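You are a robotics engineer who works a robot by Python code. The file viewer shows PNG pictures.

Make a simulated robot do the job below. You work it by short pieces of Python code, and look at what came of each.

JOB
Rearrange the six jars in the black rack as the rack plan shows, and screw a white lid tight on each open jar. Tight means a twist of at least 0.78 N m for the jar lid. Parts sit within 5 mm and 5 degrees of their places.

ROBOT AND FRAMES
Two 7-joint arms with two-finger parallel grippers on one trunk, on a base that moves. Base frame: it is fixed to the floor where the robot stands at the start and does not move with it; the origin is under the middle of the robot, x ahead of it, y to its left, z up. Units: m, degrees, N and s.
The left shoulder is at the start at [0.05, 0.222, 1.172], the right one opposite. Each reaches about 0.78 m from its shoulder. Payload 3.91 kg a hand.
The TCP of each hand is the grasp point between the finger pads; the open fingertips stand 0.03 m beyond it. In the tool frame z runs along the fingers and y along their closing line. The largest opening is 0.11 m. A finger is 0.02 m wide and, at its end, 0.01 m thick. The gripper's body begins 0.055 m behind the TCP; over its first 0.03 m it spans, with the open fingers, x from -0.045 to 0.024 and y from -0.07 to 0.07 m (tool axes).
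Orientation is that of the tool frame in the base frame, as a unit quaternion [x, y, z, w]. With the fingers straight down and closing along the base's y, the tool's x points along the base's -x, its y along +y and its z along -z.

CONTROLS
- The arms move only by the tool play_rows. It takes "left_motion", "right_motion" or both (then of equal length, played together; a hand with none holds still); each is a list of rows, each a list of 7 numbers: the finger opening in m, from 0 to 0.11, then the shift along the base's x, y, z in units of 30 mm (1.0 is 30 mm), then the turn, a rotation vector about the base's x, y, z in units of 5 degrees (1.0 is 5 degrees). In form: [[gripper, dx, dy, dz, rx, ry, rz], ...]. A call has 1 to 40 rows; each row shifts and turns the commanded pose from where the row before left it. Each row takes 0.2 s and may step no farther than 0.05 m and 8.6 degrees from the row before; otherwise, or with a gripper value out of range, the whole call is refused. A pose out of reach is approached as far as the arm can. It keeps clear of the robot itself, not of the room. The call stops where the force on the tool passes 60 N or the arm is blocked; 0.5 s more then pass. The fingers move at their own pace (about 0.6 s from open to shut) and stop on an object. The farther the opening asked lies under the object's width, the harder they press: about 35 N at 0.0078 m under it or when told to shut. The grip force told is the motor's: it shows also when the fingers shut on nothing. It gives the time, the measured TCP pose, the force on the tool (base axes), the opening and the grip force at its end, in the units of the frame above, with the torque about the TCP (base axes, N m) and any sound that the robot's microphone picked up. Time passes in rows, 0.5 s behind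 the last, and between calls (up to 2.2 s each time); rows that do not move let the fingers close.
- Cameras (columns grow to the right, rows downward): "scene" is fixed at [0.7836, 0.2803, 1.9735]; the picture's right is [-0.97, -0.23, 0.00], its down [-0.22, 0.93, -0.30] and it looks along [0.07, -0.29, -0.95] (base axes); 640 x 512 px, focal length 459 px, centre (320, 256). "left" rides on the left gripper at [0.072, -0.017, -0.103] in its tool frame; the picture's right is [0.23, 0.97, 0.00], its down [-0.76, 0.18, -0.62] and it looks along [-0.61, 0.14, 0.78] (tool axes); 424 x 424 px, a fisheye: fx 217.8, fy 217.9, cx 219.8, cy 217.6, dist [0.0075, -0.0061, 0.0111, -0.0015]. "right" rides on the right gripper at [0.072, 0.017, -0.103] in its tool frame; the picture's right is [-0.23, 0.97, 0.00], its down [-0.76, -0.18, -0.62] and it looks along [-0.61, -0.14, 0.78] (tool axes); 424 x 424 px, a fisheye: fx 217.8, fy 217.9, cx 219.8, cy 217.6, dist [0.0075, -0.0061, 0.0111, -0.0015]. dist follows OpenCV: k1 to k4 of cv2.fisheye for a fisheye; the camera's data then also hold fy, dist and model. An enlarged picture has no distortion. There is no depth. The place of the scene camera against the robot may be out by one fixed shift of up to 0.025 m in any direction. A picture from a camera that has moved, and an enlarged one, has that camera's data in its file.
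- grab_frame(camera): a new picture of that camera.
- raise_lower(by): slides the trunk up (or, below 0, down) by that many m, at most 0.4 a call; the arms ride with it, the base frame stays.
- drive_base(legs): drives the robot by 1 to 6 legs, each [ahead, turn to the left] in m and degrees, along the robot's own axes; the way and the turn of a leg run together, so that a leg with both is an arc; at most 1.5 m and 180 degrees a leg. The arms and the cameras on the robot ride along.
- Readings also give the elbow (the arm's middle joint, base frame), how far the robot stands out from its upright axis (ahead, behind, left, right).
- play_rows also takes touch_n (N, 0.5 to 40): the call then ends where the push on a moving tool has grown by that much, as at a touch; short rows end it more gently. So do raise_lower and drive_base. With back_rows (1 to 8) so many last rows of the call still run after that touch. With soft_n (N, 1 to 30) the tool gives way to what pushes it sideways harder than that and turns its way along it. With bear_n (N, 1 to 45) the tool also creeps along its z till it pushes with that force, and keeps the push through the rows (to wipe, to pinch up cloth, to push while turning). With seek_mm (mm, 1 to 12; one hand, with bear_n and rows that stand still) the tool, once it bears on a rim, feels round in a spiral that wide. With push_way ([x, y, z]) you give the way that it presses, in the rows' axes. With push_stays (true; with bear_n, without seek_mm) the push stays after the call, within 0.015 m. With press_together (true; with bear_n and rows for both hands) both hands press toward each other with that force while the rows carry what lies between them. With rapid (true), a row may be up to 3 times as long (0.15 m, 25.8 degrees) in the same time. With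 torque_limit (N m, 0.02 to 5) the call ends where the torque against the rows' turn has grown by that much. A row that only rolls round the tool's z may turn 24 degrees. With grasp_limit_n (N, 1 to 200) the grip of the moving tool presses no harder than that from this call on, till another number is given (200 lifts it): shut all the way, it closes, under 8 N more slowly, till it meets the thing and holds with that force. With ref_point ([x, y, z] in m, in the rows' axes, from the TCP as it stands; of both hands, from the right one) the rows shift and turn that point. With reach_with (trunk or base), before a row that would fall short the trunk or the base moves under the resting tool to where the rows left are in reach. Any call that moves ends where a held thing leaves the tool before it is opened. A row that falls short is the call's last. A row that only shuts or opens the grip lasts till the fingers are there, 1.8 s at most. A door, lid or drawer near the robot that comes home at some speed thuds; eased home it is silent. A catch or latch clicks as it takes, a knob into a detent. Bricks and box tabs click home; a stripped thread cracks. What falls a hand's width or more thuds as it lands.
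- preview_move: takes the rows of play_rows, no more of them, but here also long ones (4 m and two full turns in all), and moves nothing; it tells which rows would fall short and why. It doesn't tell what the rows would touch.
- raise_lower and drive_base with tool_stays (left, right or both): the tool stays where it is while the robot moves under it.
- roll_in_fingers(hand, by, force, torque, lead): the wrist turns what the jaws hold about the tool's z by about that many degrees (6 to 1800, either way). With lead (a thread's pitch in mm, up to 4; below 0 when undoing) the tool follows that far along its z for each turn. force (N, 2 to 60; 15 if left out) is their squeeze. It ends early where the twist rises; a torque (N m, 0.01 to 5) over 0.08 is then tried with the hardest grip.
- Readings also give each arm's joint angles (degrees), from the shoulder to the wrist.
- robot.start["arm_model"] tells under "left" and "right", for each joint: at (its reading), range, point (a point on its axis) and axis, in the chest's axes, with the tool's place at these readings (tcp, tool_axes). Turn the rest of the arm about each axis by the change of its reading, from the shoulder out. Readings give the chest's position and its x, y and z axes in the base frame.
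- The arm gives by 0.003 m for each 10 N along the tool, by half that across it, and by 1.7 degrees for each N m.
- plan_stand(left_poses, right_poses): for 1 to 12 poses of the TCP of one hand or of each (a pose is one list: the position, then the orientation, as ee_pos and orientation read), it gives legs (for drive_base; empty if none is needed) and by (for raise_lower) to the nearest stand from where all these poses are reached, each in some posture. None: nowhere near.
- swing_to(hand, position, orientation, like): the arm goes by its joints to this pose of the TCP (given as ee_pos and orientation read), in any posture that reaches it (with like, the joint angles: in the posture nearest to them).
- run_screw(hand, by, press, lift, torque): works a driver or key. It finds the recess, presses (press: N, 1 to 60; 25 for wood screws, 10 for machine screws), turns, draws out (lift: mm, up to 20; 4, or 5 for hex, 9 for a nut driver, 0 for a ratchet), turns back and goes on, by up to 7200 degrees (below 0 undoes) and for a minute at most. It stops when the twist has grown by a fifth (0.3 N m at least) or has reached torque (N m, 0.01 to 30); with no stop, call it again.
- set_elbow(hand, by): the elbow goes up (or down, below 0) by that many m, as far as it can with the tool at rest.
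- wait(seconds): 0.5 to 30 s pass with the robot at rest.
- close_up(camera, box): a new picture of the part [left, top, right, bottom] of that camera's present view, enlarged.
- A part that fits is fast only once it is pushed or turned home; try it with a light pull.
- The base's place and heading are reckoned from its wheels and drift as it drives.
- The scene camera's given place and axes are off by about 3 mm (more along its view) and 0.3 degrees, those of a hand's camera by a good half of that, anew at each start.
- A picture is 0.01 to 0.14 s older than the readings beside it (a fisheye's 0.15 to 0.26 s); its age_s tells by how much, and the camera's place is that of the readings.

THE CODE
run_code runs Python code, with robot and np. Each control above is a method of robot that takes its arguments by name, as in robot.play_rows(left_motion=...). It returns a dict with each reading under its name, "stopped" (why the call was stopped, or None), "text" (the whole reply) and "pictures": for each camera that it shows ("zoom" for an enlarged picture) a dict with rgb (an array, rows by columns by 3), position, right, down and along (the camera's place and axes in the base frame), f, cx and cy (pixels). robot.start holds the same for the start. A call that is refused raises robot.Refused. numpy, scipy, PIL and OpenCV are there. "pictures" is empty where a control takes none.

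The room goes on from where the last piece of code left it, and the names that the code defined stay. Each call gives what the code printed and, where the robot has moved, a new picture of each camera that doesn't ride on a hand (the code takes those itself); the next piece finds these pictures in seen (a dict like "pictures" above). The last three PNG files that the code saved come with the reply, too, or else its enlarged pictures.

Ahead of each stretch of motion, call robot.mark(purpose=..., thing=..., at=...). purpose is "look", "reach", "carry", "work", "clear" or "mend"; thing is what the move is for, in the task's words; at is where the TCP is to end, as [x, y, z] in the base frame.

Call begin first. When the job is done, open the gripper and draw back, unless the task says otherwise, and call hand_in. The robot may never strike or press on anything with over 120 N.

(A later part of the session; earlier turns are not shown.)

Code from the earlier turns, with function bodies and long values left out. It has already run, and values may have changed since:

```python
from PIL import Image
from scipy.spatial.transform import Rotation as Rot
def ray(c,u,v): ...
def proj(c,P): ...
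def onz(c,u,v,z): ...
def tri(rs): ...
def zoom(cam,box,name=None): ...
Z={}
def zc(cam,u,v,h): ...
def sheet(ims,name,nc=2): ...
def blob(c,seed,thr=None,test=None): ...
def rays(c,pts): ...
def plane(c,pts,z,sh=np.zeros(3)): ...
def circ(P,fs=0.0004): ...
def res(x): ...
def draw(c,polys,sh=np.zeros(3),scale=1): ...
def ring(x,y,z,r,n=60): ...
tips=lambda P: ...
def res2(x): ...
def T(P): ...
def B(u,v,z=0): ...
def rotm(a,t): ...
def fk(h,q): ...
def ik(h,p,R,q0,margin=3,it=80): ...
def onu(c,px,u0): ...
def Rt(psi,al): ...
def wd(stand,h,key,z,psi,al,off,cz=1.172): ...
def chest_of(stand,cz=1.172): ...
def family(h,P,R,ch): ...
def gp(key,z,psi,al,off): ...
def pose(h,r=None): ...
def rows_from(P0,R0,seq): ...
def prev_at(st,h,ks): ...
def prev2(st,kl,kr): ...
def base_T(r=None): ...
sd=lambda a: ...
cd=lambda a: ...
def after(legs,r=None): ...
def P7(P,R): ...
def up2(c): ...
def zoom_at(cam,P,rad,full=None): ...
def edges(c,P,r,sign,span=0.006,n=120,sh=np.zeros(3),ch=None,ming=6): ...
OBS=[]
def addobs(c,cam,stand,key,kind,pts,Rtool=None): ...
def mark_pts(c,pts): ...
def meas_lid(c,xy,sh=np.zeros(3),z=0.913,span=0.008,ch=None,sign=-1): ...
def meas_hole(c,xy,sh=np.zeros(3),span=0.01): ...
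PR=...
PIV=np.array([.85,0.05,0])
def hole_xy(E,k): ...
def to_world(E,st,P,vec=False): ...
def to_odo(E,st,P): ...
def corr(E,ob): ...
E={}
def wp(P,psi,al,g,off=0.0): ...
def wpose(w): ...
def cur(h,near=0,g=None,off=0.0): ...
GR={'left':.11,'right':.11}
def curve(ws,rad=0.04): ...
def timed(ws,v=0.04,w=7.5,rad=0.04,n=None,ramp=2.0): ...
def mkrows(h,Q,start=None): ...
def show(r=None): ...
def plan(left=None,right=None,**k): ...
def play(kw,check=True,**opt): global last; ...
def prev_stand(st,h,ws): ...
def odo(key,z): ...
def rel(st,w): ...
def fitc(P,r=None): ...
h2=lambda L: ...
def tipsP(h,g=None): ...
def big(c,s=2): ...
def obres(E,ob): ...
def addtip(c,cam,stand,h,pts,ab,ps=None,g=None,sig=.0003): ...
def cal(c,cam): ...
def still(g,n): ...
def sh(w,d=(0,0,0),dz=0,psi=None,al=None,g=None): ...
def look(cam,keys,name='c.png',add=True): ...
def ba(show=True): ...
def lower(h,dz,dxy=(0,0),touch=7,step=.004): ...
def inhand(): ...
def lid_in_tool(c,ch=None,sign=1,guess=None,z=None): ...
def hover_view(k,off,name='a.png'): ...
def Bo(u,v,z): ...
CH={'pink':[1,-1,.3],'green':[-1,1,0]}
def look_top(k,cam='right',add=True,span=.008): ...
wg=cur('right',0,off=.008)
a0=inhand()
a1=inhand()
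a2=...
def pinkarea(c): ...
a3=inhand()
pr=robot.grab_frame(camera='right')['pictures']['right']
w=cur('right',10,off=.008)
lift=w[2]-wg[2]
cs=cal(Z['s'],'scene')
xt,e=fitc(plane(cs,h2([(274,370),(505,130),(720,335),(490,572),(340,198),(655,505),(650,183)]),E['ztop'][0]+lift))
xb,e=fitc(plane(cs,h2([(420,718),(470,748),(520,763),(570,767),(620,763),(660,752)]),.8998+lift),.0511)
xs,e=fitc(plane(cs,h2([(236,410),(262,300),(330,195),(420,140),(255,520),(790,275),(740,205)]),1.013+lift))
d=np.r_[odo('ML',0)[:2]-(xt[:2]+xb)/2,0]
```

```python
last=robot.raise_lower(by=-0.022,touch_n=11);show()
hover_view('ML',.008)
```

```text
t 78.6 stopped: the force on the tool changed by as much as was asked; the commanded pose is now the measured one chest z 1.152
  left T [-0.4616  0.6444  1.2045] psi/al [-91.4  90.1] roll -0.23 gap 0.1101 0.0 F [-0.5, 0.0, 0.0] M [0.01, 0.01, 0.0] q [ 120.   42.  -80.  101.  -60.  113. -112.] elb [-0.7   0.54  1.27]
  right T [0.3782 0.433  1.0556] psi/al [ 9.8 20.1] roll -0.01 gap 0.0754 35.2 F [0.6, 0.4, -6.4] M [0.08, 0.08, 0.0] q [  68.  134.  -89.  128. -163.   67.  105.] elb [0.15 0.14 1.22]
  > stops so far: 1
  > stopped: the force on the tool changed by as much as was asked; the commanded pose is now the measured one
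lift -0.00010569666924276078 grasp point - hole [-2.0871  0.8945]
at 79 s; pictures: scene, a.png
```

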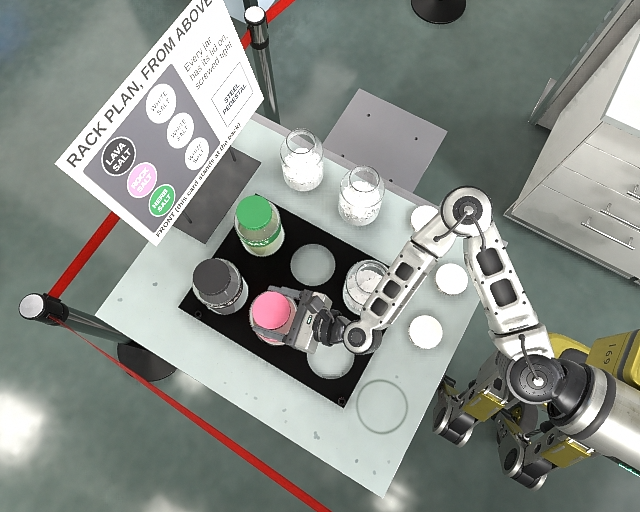

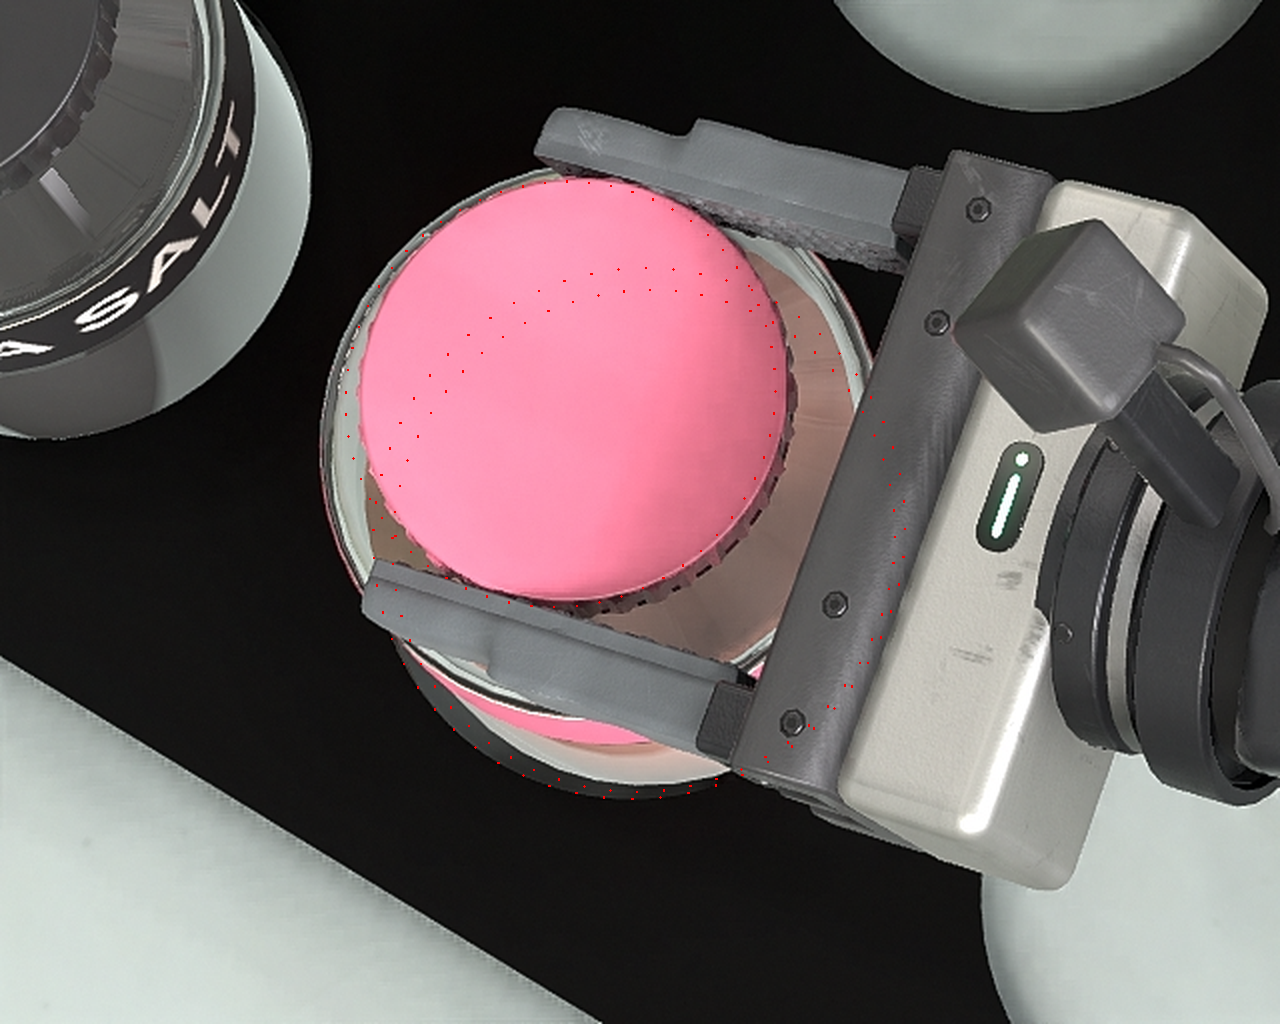

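```python
robot.mark(purpose='clear',thing='rock salt jar',at=(pose('right')[0]+[0,0,.08]).round(3).tolist())
last=robot.play_rows(right_motion=still(.098,1));GR['right']=.098
last=robot.raise_lower(by=0.08);show();print(last['trunk travel left (down, up)'])
ims=[look_top('green')];ba(False);print(E['st4'],T(to_world(E,4,np.array(last['chest position']))),base_T())
s_now=base_T();Hc=cur('right',10,off=.013);hd=30-np.degrees(E['st4'][2])
sc=(s_now[0],s_now[1],hd)
chain=[((s_now[0],s_now[1],a),Hc) for a in(80,70,60,50,40,hd)]+[(sc,wp(odo('green',1.11),15,40,.1,.013)),(sc,wp(odo('green',1.055),15,40,.1,.013)),(sc,wp(odo('MR',1.25),20,40,.1,.013)),(sc,wp(odo('FL',1.25),20,40,.1,.013)),(sc,wp(odo('FL',1.055),20,40,.1,.013))]
print(robot.preview_move(right_motion=rows_from(*pose('right'),[rel(*c) for c in chain]))['text'])
sheet(ims,'a.png',1)
```

```text
t 80.9 stopped: None chest z 1.2331
  left T [-0.4617  0.6451  1.2824] psi/al [-91.4  90. ] roll -0.25 gap 0.1101 0.0 F [-0.8, 0.5, 0.4] M [-0.02, 0.03, 0.02] q [ 119.   42.  -80.  102.  -60.  113. -112.] elb [-0.71  0.54  1.35]
  right T [0.3777 0.4328 1.1359] psi/al [ 9.8 20.1] roll -0.01 gap 0.0984 0.0 F [-0.6, 0.1, -0.5] M [-0.02, -0.04, -0.01] q [  68.  133.  -90.  128. -164.   67.  105.] elb [0.15 0.14 1.3 ]
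  > stops so far: 1
[-0.476, 0.006]
green offset mm [-0.2  3.1] r 0.0372 109
cost 74.42997440542705 [('s', 'lava', 0.41), ('l', 'lava', 0.5), ('r', 'wA', 0.46), ('s', 'tip', 0.53), ('s', 'tip', 0.63)]
[0.001  0.0219 0.0254] [-0.3047  0.2807  1.2331] [-0.2972  0.2748 88.5   ]
every row is in reach
at 81 s; pictures: scene, a.png
```

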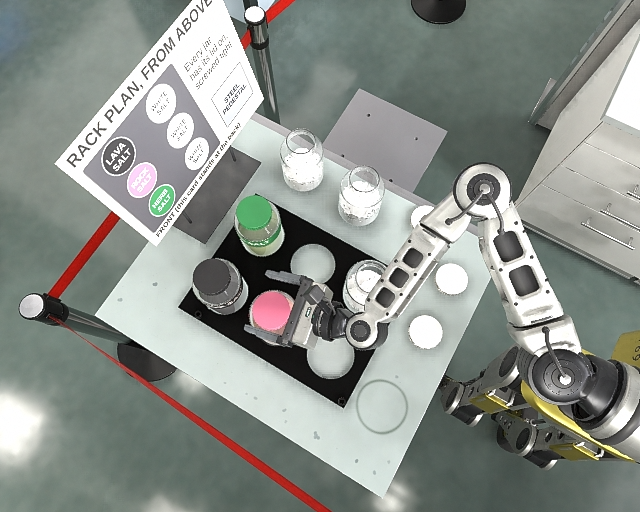

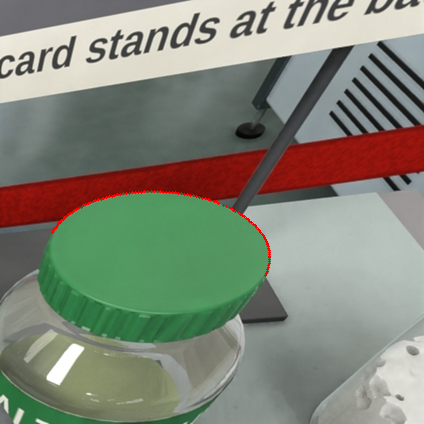

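```python
robot.mark(purpose='reach',thing='herb salt jar',at=wpose(wp(odo('green',1.055),15,40,.1,.013))[1].round(3).tolist())
Pw=to_world(E,4,pose('right')[0]);psi0=cur('right',10)[3]
last=robot.drive_base(legs=[[0,-60]],tool_stays='right');show();print(base_T())
dpsi=E['st4'][2]+np.radians(psi0-cur('right',10)[3]);Pn=pose('right')[0]
d=Pw-((Pn-PIV)@rotm([0,0,1],dpsi).T+PIV);ST=5;E['st5']=np.array([d[0],d[1],dpsi]);PR['st5']=(E['st5'].copy(),.01);print(E['st5'])
pl=robot.grab_frame(camera='left')['pictures']['left'];pr=robot.grab_frame(camera='right')['pictures']['right']
sheet([up2(pl),up2(pr)],'b.png')
```

```text
t 84.8 stopped: None chest z 1.2331
  left T [-0.3212  0.6767  1.2839] psi/al [-112.1   89.9] roll -0.21 gap 0.1101 0.1 F [-1.1, 0.1, 0.2] M [-0.01, 0.0, 0.0] q [ 119.   42.  -80.  102.  -60.  113. -112.] elb [-0.58  0.66  1.35]
  right T [0.3747 0.4405 1.1369] psi/al [10.4 20.1] roll -0.02 gap 0.0984 0.0 F [0.3, 0.1, 0.4] M [0.0, -0.03, 0.03] q [  67.   95.  -75.  120. -163.   81.   95.] elb [0.2  0.12 1.24]
  > stops so far: 1
  > cut short: leg 1
[-0.3016  0.276  68.1   ]
[0.0012 0.0143 0.0155]
at 85 s; pictures: scene, b.png
```

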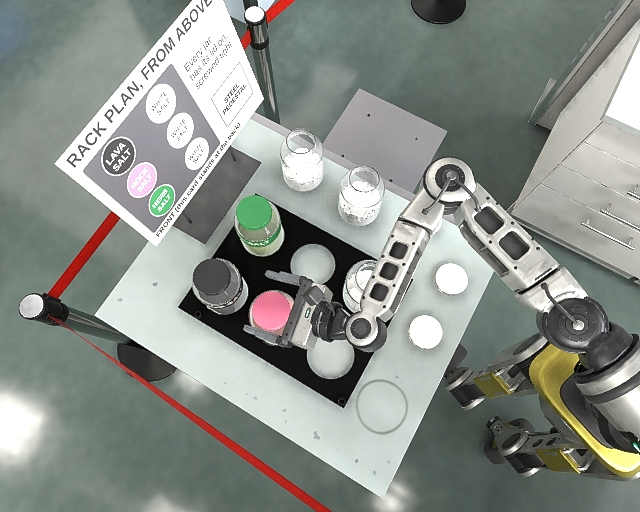

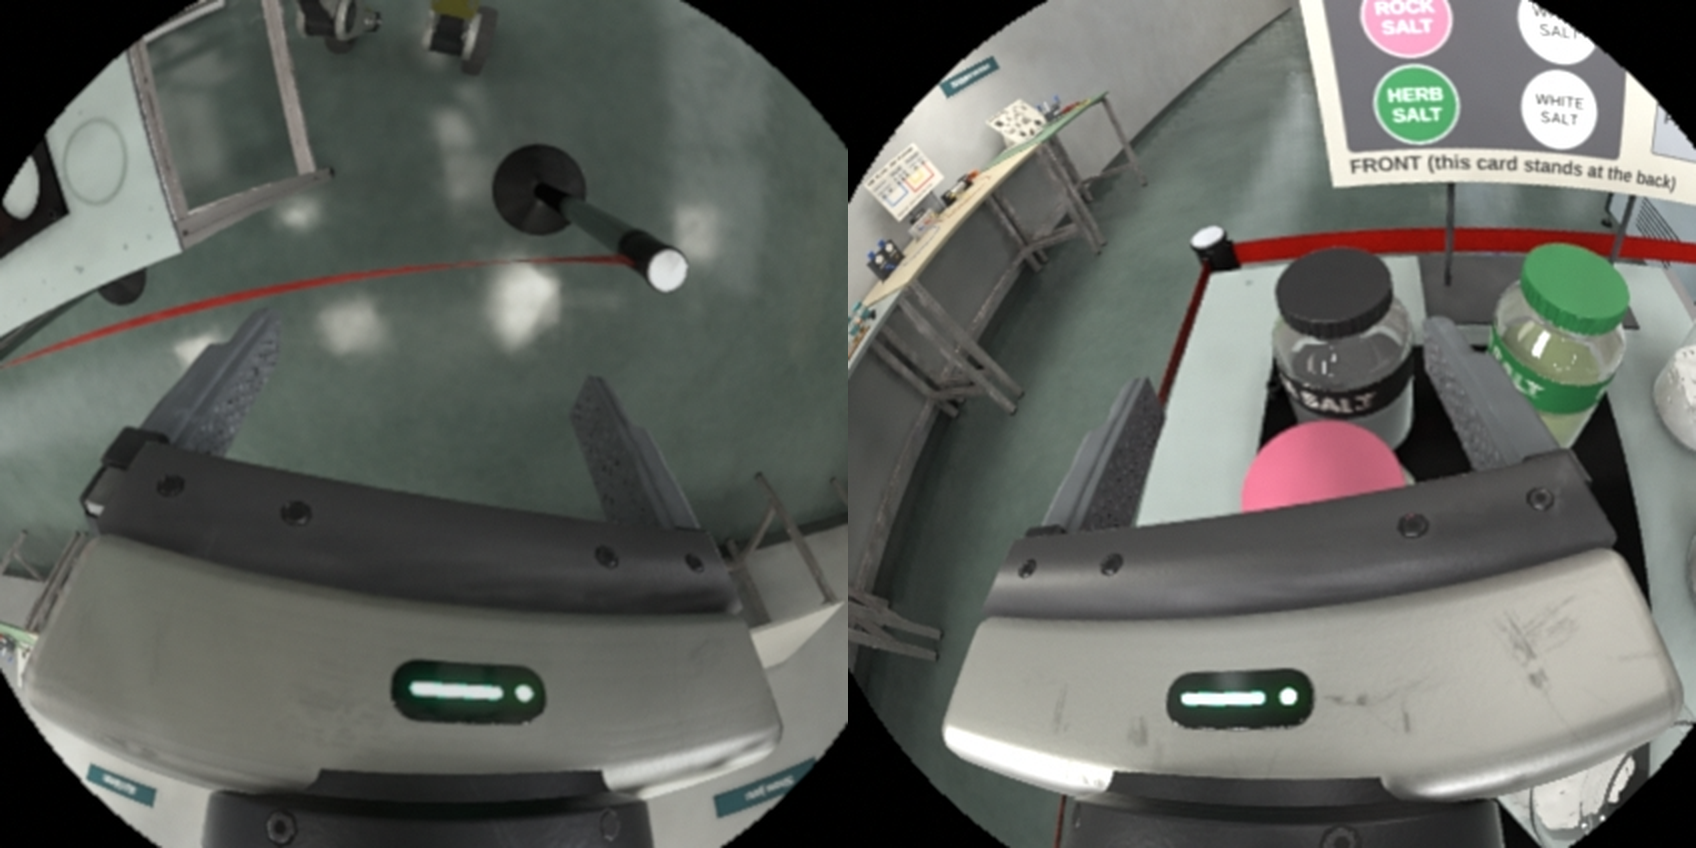

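```python
G=odo('green',1.0555);zt=Rt(15,40)[:,2]
play(plan(right=[cur('right',10,off=.013),wp(G-.05*zt+[0,0,.025],15,40,.098,.013)],v=.035))
Pw=to_world(E,5,pose('right')[0]);psi0=cur('right',10)[3]
last=robot.drive_base(legs=[[0,-39]],tool_stays='right');show();print(base_T())
dpsi=E['st5'][2]+np.radians(psi0-cur('right',10)[3]);Pn=pose('right')[0]
d=Pw-((Pn-PIV)@rotm([0,0,1],dpsi).T+PIV);ST=5;E['st5']=np.array([d[0],d[1],dpsi]);PR['st5']=(E['st5'].copy(),.01);print(E['st5'])
pl=robot.grab_frame(camera='left')['pictures']['left'];pr=robot.grab_frame(camera='right')['pictures']['right']
sheet([up2(pl),up2(pr)],'b.png')
```

```text
t 87.6 stopped: None chest z 1.2332
  left T [-0.3212  0.6767  1.2838] psi/al [-112.1   89.9] roll -0.21 gap 0.1101 0.1 F [-1.2, -0.6, -0.4] M [-0.01, -0.04, -0.02] q [ 119.   42.  -80.  102.  -60.  113. -112.] elb [-0.58  0.66  1.35]
  right T [0.4826 0.2683 1.1187] psi/al [15.  39.8] roll -0.15 gap 0.0984 0.1 F [0.2, 0.4, -1.1] M [0.0, -0.01, -0.01] q [  62.  118.  -76.   97. -118.   40.   54.] elb [0.13 0.04 1.3 ]
  > right joints allow a turn about the tool's z of: [130.0, -310.0]
  > stops so far: 1
t 93.8 stopped: None chest z 1.2326
  left T [-0.0698  0.6045  1.2837] psi/al [-149.9   89.9] roll 0.01 gap 0.1101 0.0 F [0.4, -0.6, -0.3] M [-0.02, -0.01, -0.02] q [ 119.   41.  -79.  102.  -61.  114. -112.] elb [-0.28  0.75  1.35]
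  right T [0.4823 0.2844 1.1178] psi/al [15.8 39.7] roll 0.24 gap 0.0984 0.1 F [-0.2, -1.0, 0.7] M [-0.04, 0.01, 0.01] q [  76.   45.  -62.   68. -135.   60.   38.] elb [0.14 0.05 1.19]
  > stops so far: 1
[-0.3017  0.2743 30.1   ]
[-0.0013  0.0005  0.001 ]
at 94 s; pictures: scene, b.png
```

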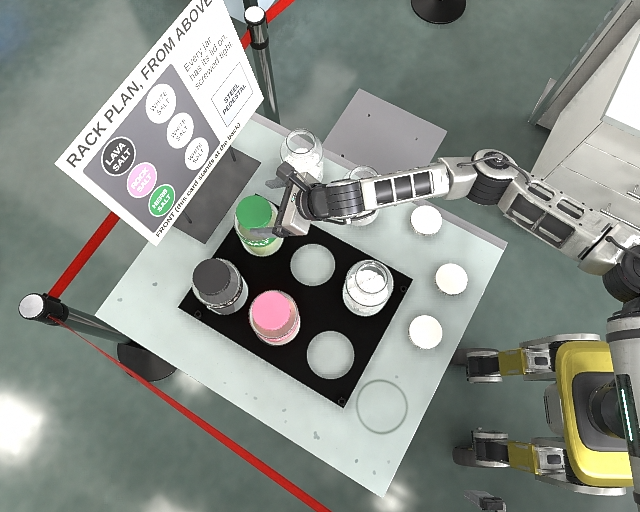

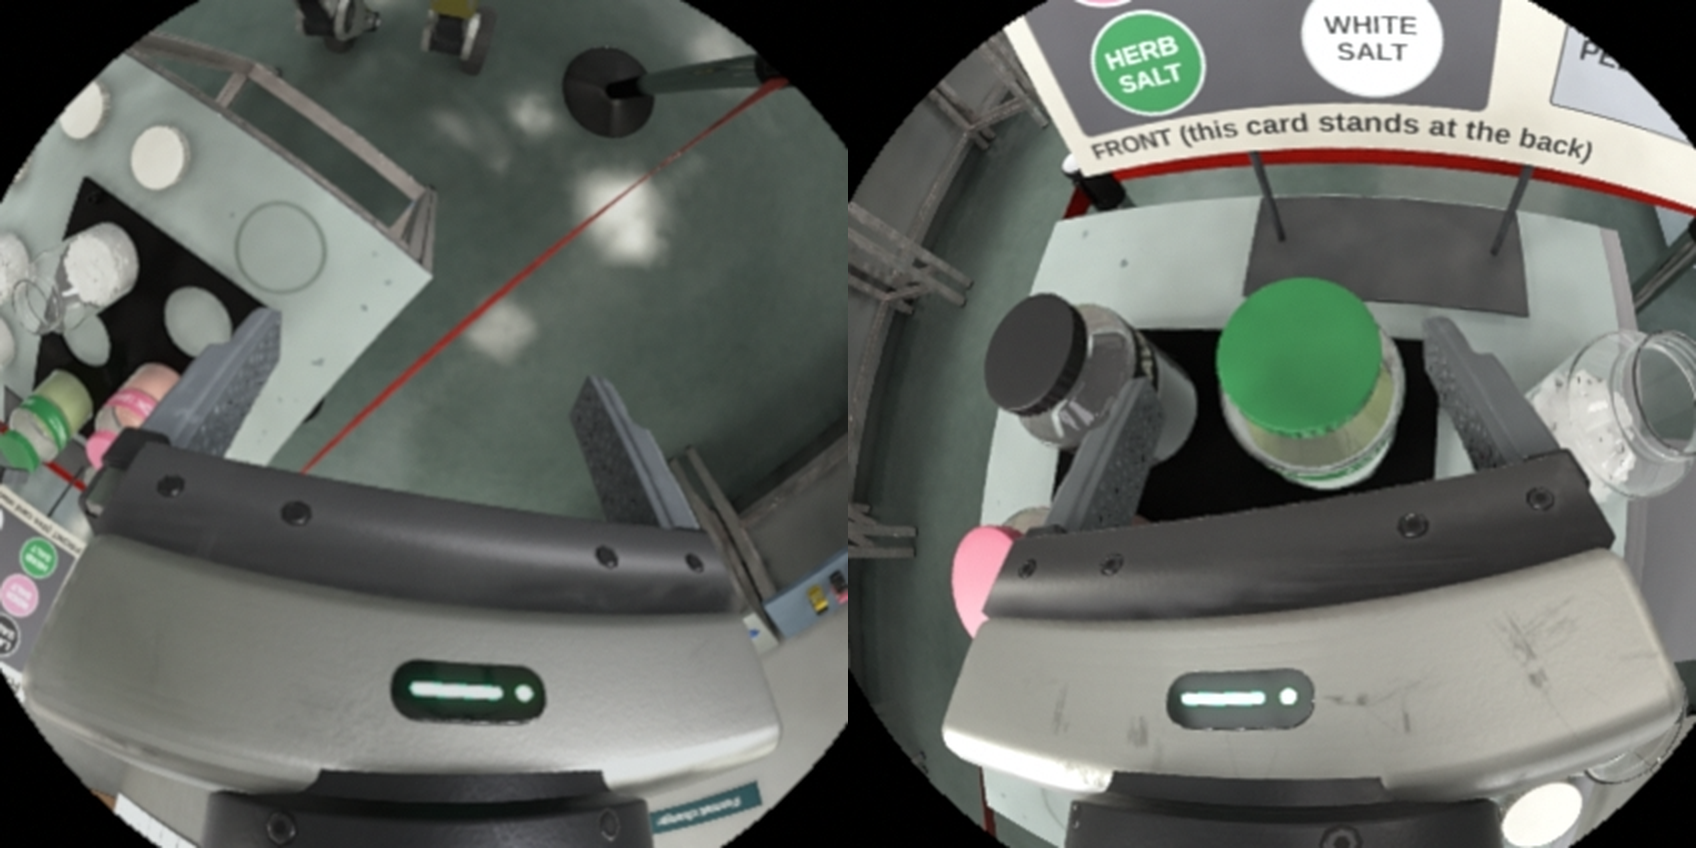

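```python
look_top('green');look('left',['L3','L2','FL'],None);look('right',['L1'],None);ba(False);print(E['st5'],odo('green',0))
def top_here(k,z=None):
    z=z or E['ztop'][0];P=odo(k,z);c=cal(zoom_at('right',P,.055),'right');pts=edges(c,P,.0377,-1,.006,ch=CH[k],n=200)
    Q=plane(c,pts,z);dv=(P-c['position'])[:2];dv/=np.linalg.norm(dv);x,inl=circ(Q[(Q[:,:2]-P[:2])@dv>-.006]);return x
x=top_here('green');print(x)
G=np.r_[(x[:2]+odo('green',0)[:2])/2,1.0555];zt=Rt(15,40)[:,2]
kw=plan(right=[cur('right',15,off=.013),wp(G-.02*zt,15,40,.095,.013),wp(G,15,40,.092,.013)],v=.025,rad=.01)
kw['right_motion']+=still(.092,1)+still(0.0,2)
play(kw)
wg=cur('right',15,off=.013);print((wg[:3]-G)*1000)
a0=inhand();Image.fromarray(draw(cal(a0,'right'),[ring(*wg[:2],E['ztop'][0],.0377),tipsP('right')],scale=2)).save('a.png')
```

```text
green offset mm [ 1.1 -1.9] r 0.0375 111
left L3 offset mm [ 1.  -2.8] r 0.0378 114 True
left L2 offset mm [ 1.4 -3.1] r 0.0377 116 True
left FL offset mm [ 1.1 -2.4] r 0.0543 92 True
right L1 offset mm [ 2.8 -2.8] r 0.0376 116 True
cost 79.12756197844946 [('s', 'lava', 0.42), ('l', 'lava', 0.51), ('r', 'wA', 0.46), ('s', 'tip', 0.54), ('s', 'tip', 0.61)]
[-0.0019  0.0026 -0.002 ] [ 1.0174 -0.0711  0.    ]
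[ 1.0174 -0.0713  0.0376]
t 95.9 stopped: None chest z 1.2326
  left T [-0.0698  0.6043  1.2838] psi/al [-150.1   90. ] roll 0.0 gap 0.1101 0.0 F [-0.1, -0.3, 0.2] M [0.01, -0.05, -0.01] q [ 119.   41.  -79.  102.  -61.  114. -112.] elb [-0.28  0.75  1.35]
  right T [0.5171 0.2905 1.0655] psi/al [14.9 39.9] roll 0.06 gap 0.075 35.2 F [0.3, -1.1, 0.6] M [0.0, 0.0, 0.0] q [  74.   37.  -63.   50. -135.   50.   33.] elb [0.14 0.08 1.17]
  > right joints allow a turn about the tool's z of: [160.0, -220.0]
  > stops so far: 1
[-1.0462 -1.1092  1.6535]
at 96 s; pictures: scene, a.png
```

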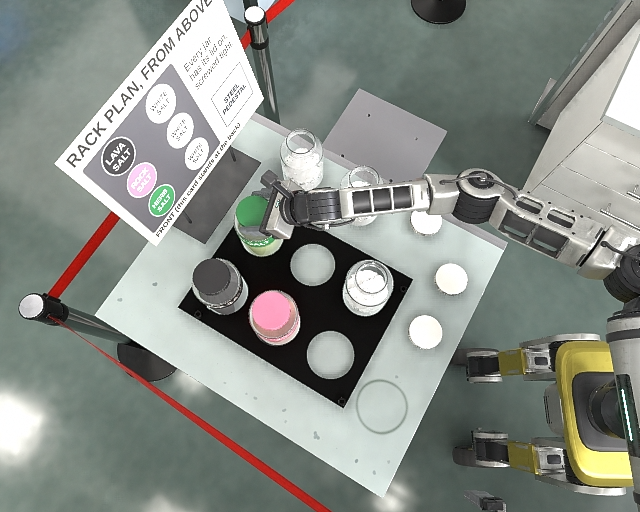

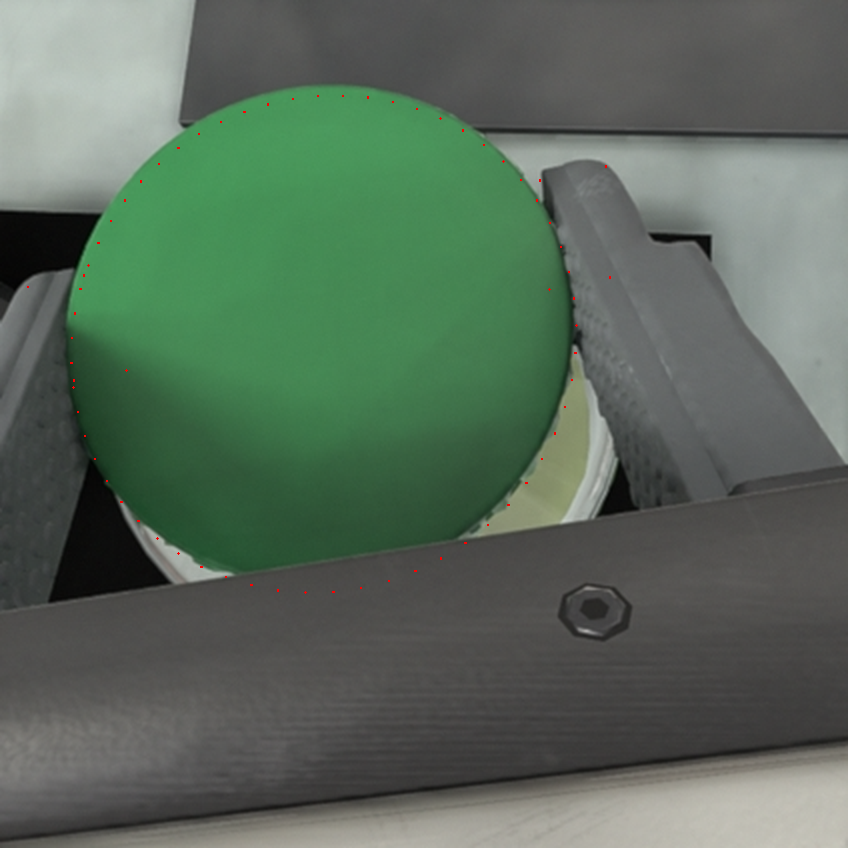

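```python
d=odo('FL',0)-odo('green',0)
robot.mark(purpose='carry',thing='herb salt jar to the front left hole',at=(pose('right')[0]+d).round(3).tolist())
def garea(c): g=c['rgb'].astype(float)[:200];return int(((g[...,1]-g[...,0])>25).sum())
play(plan(right=[wg,sh(wg,dz=.032)],v=.009))
a1=inhand();print(garea(a0),garea(a1))
if not last['stopped'] and last['right_wrist_force'][2]<-6 and abs(garea(a1)/garea(a0)-1)<.02:
    w=cur('right',15,off=.013);z=wg[2];Gd=sh(wg,d,psi=20)
    play(plan(right=[w,wp(Bo(.385,.31,z+.19),17,40,0,.013),sh(Gd,dz=.19),sh(Gd,dz=.019)],v=.028,ramp=4,rad=[.04,.035]))
    print(garea(inhand()))
    hover_view('FL',.013)
```

```text
t 98.1 stopped: None chest z 1.2334
  left T [-0.0681  0.6045  1.2837] psi/al [-150.1   89.9] roll 0.01 gap 0.1101 0.1 F [0.4, 0.3, 0.3] M [0.01, -0.02, -0.03] q [ 119.   41.  -79.  102.  -61.  114. -112.] elb [-0.28  0.75  1.35]
  right T [0.5172 0.2927 1.0967] psi/al [14.9 40.3] roll -0.03 gap 0.075 34.7 F [-0.5, -0.2, -8.5] M [0.01, 0.12, -0.01] q [  77.   38.  -63.   52. -134.   54.   31.] elb [0.14 0.08 1.19]
  > right joints allow a turn about the tool's z of: [160.0, -210.0]
  > stops so far: 1
32986 32931
t 103.3 stopped: None chest z 1.2327
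  left T [-0.0684  0.6047  1.2836] psi/al [-150.1   89.9] roll 0.01 gap 0.1101 0.1 F [1.4, -0.6, 0.2] M [0.02, 0.01, -0.01] q [ 119.   41.  -79.  101.  -60.  114. -112.] elb [-0.28  0.75  1.35]
  right T [0.2294 0.4501 1.0854] psi/al [20.  39.9] roll 0.03 gap 0.075 35.0 F [0.3, 0.6, -9.7] M [-0.02, 0.09, -0.02] q [  76.   31.  -79.  108. -150.   90.   81.] elb [0.14 0.12 1.17]
  > right joints allow a turn about the tool's z of: [100.0, -290.0]
  > stops so far: 1
32901
lift 0.019899661147324776 grasp point - hole [-1.0059 -2.569 ]
at 103 s; pictures: scene, a.png
```

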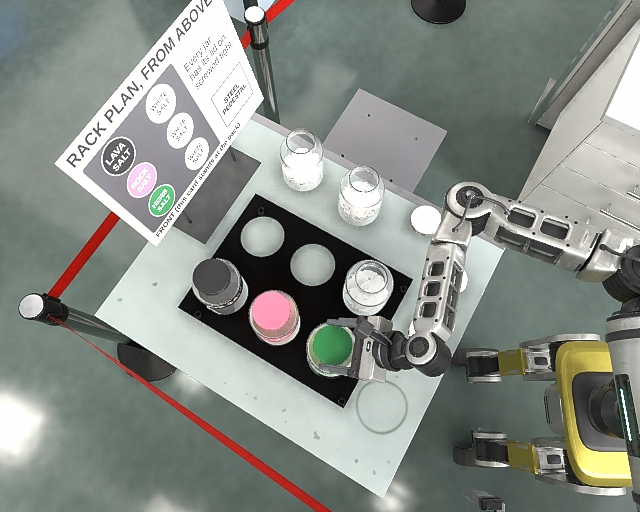

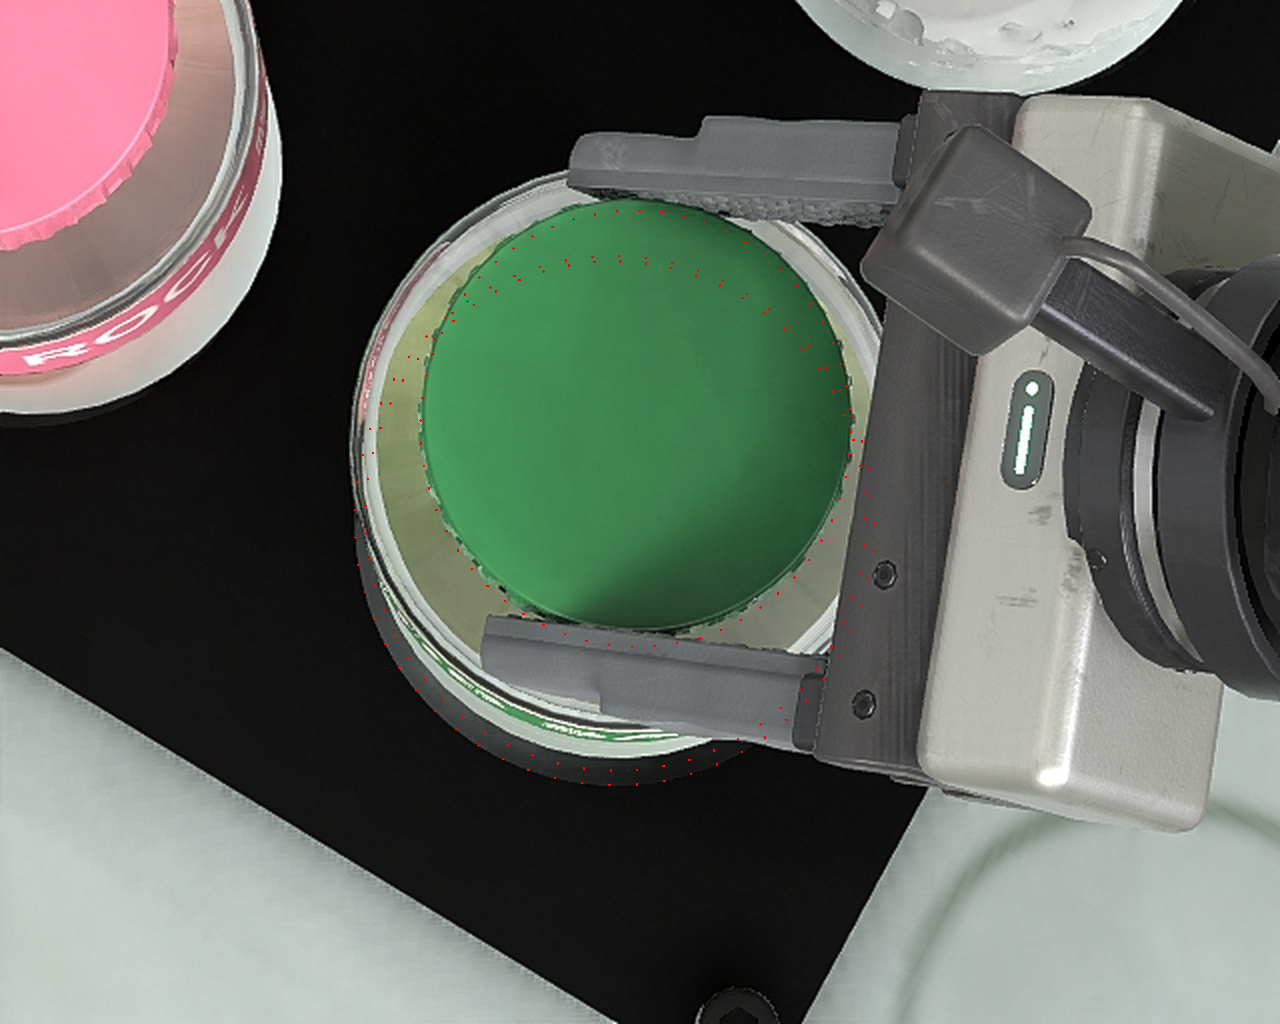

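```python
lower('right',.0245,(0.0,.0019),touch=11)
hover_view('FL',.013)
# plan the lid work meanwhile
st5=tuple(base_T());ch=(np.array(last['chest position']),np.array(last['chest axes']).T)
for nm,h,w in(('L3','right',wp(odo('L3',.903),110,90,.1,.0295)),('FRhi','right',wp(odo('FR',1.075),110,90,.1,.0295)),('FR','right',wp(odo('FR',1.05),110,90,.1,.0295)),('L2','right',wp(odo('L2',.903),110,90,.1,.0295)),('hold-20','left',wp(odo('FR',.97),-20,10,.11,.012)),('hold0','left',wp(odo('FR',.97),-5,10,.11,.012))):
    F=family(h,*wpose(w)[1:],ch);print(nm)
    for q,e in F[::2][:5]: print('    ',q.round(),e.round(2))
```

```text
t 105.6 stopped: stopped in row 7 (right hand): the force on the tool changed by as much as was asked; the commanded pose now lies on the row's line, as far along as the tool got chest z 1.2327
  left T [-0.0692  0.6055  1.2824] psi/al [-149.9   89.9] roll 0.01 gap 0.1101 0.0 F [-0.3, 0.4, -1.8] M [0.04, 0.01, -0.05] q [ 119.   41.  -79.  101.  -60.  114. -112.] elb [-0.28  0.75  1.35]
  right T [0.2293 0.4526 1.0658] psi/al [20.1 39.9] roll -0.03 gap 0.075 35.4 F [0.5, -0.4, -5.1] M [-0.02, 0.11, 0.01] q [  74.   31.  -80.  107. -152.   89.   82.] elb [0.14 0.12 1.16]
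  > right joints allow a turn about the tool's z of: [100.0, -300.0]
  > stops so far: 1
  > stopped in row 7 (right hand): the force on the tool changed by as much as was asked; the commanded pose now lies on the row's line, as far along as the tool got
lift 0.00029989994164147937 grasp point - hole [-0.3074 -0.1345]
L3
     [ 112.   34. -140.  123.  -94.   49.    2.] [0.14 0.09 1.31]
     [  95.   45. -120.  123. -101.   66.   -1.] [0.14 0.05 1.24]
     [  78.   49. -100.  123. -107.   78.   -4.] [0.14 0.03 1.19]
     [  61.   49.  -80.  123. -113.   90.   -8.] [0.12 0.02 1.13]
     [  43.   45.  -60.  123. -120.  101.  -14.] [0.09 0.02 1.08]
FRhi
     [ 131.   38. -140.   92.  -58.   71.  -46.] [0.11 0.05 1.38]
     [ 119.   46. -120.   92.  -70.   81.  -40.] [0.12 0.03 1.33]
     [ 105.   49. -100.   92.  -80.   91.  -38.] [0.13 0.02 1.28]
     [ 91.  49. -80.  92. -89. 101. -37.] [0.14 0.03 1.24]
     [ 77.  46. -60.  92. -98. 111. -37.] [0.14 0.04 1.19]
FR
     [ 128.   39. -140.   93.  -60.   68.  -45.] [0.11 0.05 1.37]
     [ 116.   46. -120.   93.  -73.   79.  -39.] [0.13 0.03 1.32]
     [ 102.   50. -100.   93.  -82.   89.  -37.] [0.14 0.02 1.27]
     [ 88.  50. -80.  93. -91.  98. -37.] [0.14 0.03 1.23]
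     [  74.   46.  -60.   93. -101.  108.  -38.] [0.14 0.04 1.18]
L2
     [ 110.   77. -140.  136. -109.   66.  -20.] [ 0.06 -0.1   1.25]
     [  92.   80. -120.  136. -111.   71.  -21.] [ 0.06 -0.11  1.23]
     [  73.   81. -100.  136. -111.   74.  -22.] [ 0.05 -0.11  1.21]
     [  54.   81.  -80.  136. -112.   76.  -24.] [ 0.05 -0.12  1.2 ]
     [  35.   80.  -60.  136. -113.   79.  -25.] [ 0.04 -0.12  1.18]
hold-20
     [  82.  -16. -130.   72.  -24.  -45.  -45.] [-0.08  0.55  1.18]
     [  68.   -8. -110.   72.  -29.  -37.  -67.] [-0.11  0.57  1.12]
     [ 53.  -6. -90.  72. -30. -29. -92.] [-0.14  0.57  1.06]
hold0
     [  73.  -18. -120.   69.  -13.  -58.  -63.] [-0.09  0.53  1.14]
     [  57.  -13. -100.   69.  -26.  -52.  -82.] [-0.12  0.54  1.08]
     [ 41. -13. -80.  69. 143.  43.  79.] [-0.16  0.51  1.02]
     [ 26. -18. -60.  69. 136.  32.  59.] [-0.2   0.46  0.99]
at 106 s; pictures: scene, a.png
```

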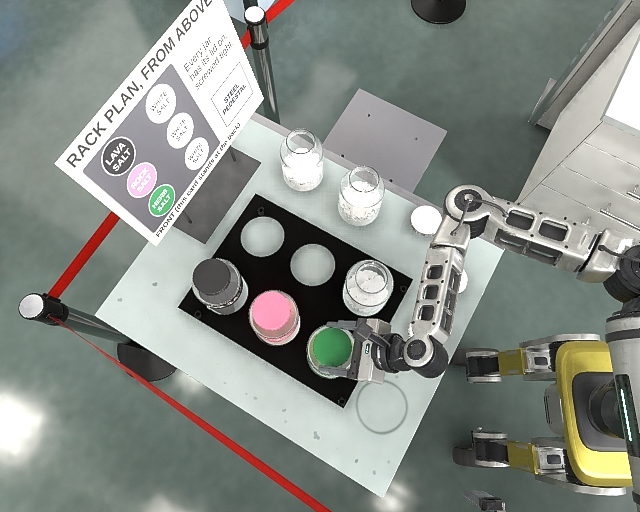

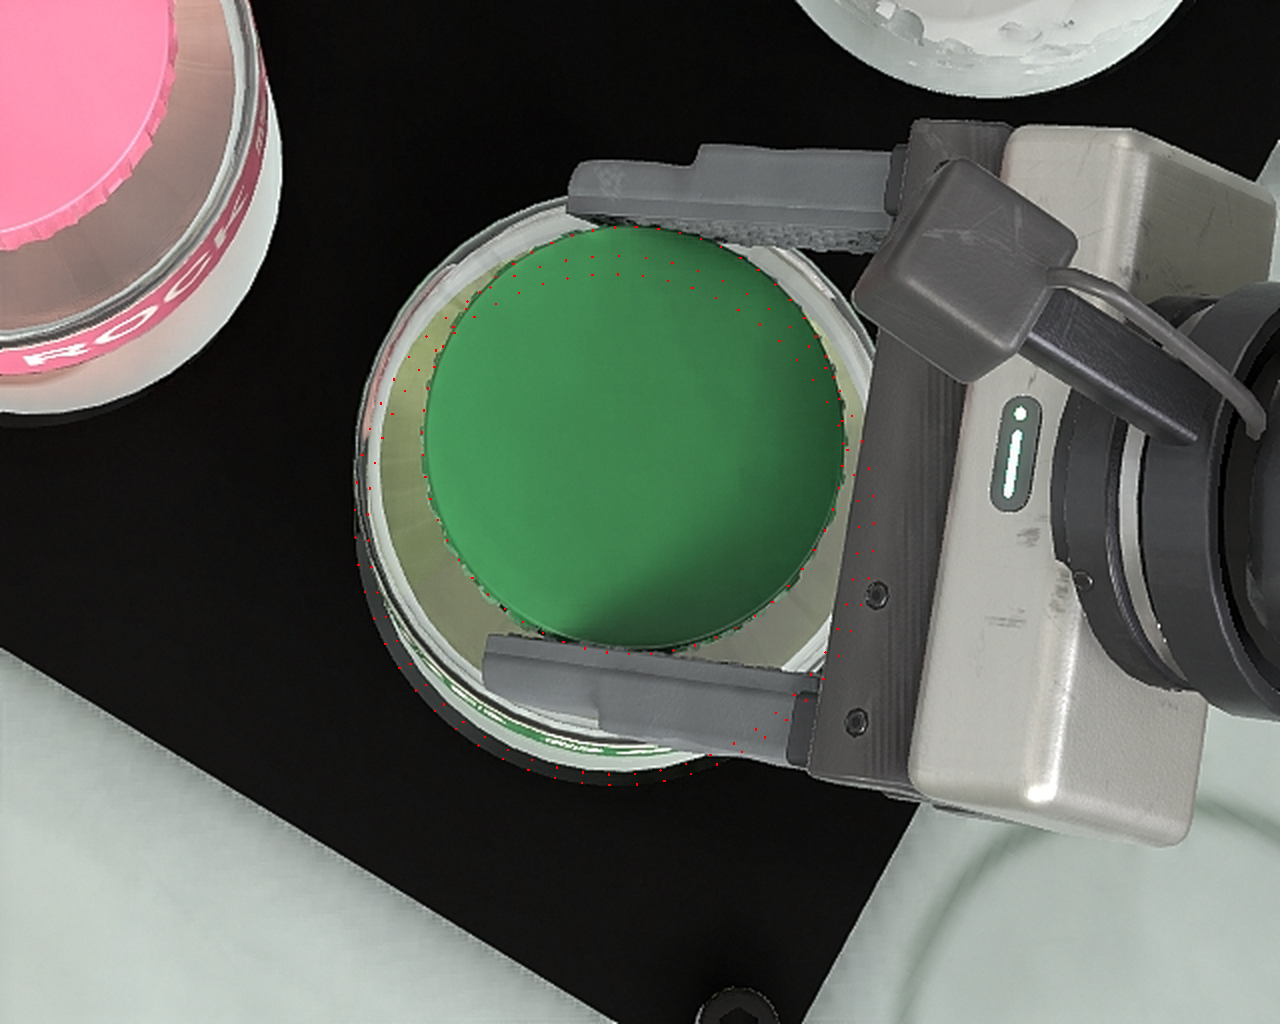

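```python
robot.mark(purpose='clear',thing='herb salt jar',at=(pose('right')[0]+[0,0,.04]).round(3).tolist())
last=robot.play_rows(right_motion=still(.095,1));GR['right']=.095
G=odo('L3',.9015);TIP=.0295
robot.mark(purpose='reach',thing='white lid',at=(G+[0,0,TIP]).round(3).tolist())
w=cur('right',20,off=TIP);z0=Rt(20,40)[:,2]
play(plan(right=[w,sh(w,-.045*z0,dz=.02),wp(G+[0,0,.15],110,85,.098,TIP),wp(G+[0,0,.04],170,90,.098,TIP)],v=.04,w=8.3,rad=[.02,.04]))
look('right',['L3'],'c.png')
pr=robot.grab_frame(camera='right')['pictures']['right'];Image.fromarray(up2(pr)).save('b.png')
```

```text
t 112.2 stopped: None chest z 1.2331
  left T [-0.0696  0.6052  1.2826] psi/al [-150.1   89.9] roll 0.01 gap 0.1101 0.1 F [-0.3, -0.8, -0.2] M [-0.02, -0.01, 0.02] q [ 119.   41.  -79.  101.  -61.  114. -112.] elb [-0.28  0.75  1.35]
  right T [0.0783 0.3021 0.9719] psi/al [169.9  89.8] roll -0.28 gap 0.0982 0.1 F [0.4, -0.3, 0.0] M [0.04, -0.03, -0.03] q [  71.   50.  -85.  125. -104.   89.  -66.] elb [0.13 0.02 1.17]
  > right joints allow a turn about the tool's z of: [250.0, -100.0]
  > stops so far: 1
right L3 offset mm [-2.1  2.2] r 0.0372 102 True
at 112 s; pictures: scene, c.png, b.png
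```

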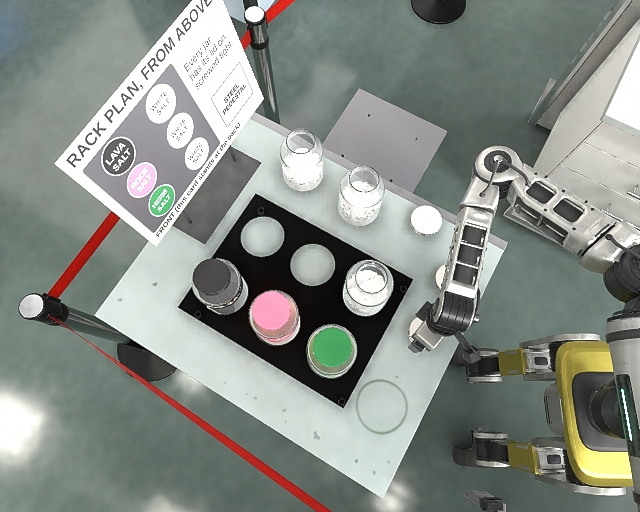

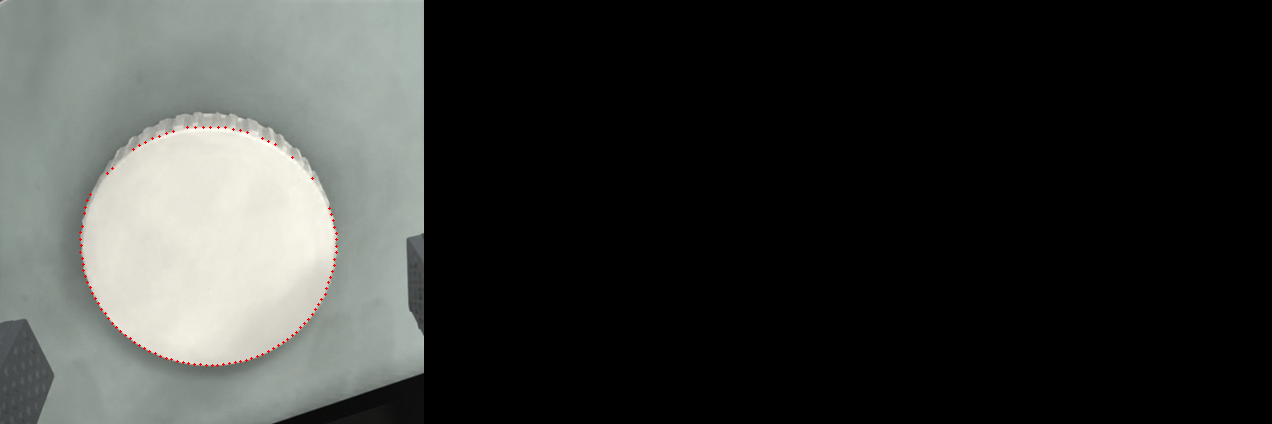

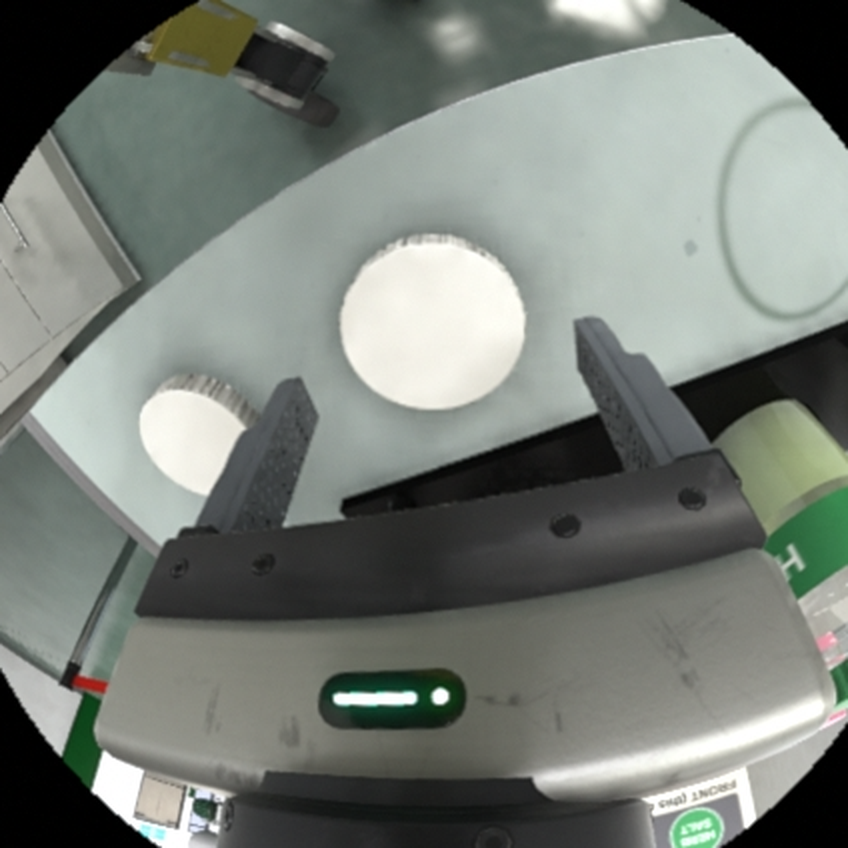

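```python
look('right',['L2'],None);ba(False)
def here(key,z,cam='right'):
    "place of a mapped thing relative to the present readings"
    k='v%s%.1f'%(cam,last['clock']);ob=[o for o in OBS if o['cam']==cam][-1];P=odo(key,z);o=ob['o']+ob['R']@E[cam+'_t']
    return o+Rot.from_rotvec(-E[k+'r']).apply(P-o-E[k+'t'])
G=here('L3',E['zp'][0]+.002);print(G,odo('L3',E['zp'][0]+.002),E['zl'],E['zp'],E['right_t'],E['right_r'])
kw=plan(right=[cur('right',170,off=TIP),wp(G,170,90,.09,TIP)],v=.015)
kw['right_motion']+=still(.09,1)+still(0.0,2)
play(kw)
wl=cur('right',170,off=TIP)
a0=inhand();Image.fromarray(draw(cal(a0,'right'),[ring(*wl[:2],wl[2]+.014,.0377),ring(*wl[:2],wl[2]-.002,.0377),tipsP('right')],scale=2)).save('a.png')
c=zoom_at('left',odo('L3',.92),.07);Image.fromarray(draw(cal(c,'left'),[tipsP('right')],scale=2)).save('b.png')
```

```text
right L2 offset mm [0.8 3.1] r 0.0375 73 True
cost 102.70781132991439 [('s', 'lava', 0.43), ('l', 'lava', 0.53), ('r', 'wA', 0.46), ('s', 'tip', 0.58), ('s', 'tip', 0.61)]
[0.5883 0.0698 0.8993] [0.5887 0.0689 0.901 ] [0.9148] [0.899  0.9089] [ 0.0035  0.0025 -0.0013] [ 0.0003 -0.0016 -0.0002]
t 114.4 stopped: None chest z 1.2331
  left T [-0.0706  0.605   1.2836] psi/al [-150.1   90. ] roll 0.0 gap 0.1101 0.0 F [-0.1, 0.0, 0.3] M [0.0, 0.01, 0.02] q [ 119.   41.  -79.  101.  -61.  114. -112.] elb [-0.28  0.75  1.35]
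  right T [0.0754 0.3009 0.9307] psi/al [170.   89.9] roll 0.08 gap 0.0737 34.8 F [-0.3, -0.6, 6.0] M [-0.12, 0.1, 0.04] q [  67.   50.  -88.  123. -111.   85.  -66.] elb [0.13 0.02 1.15]
  > right joints allow a turn about the tool's z of: [250.0, -110.0]
  > stops so far: 1
at 114 s; pictures: scene, a.png, b.png
```

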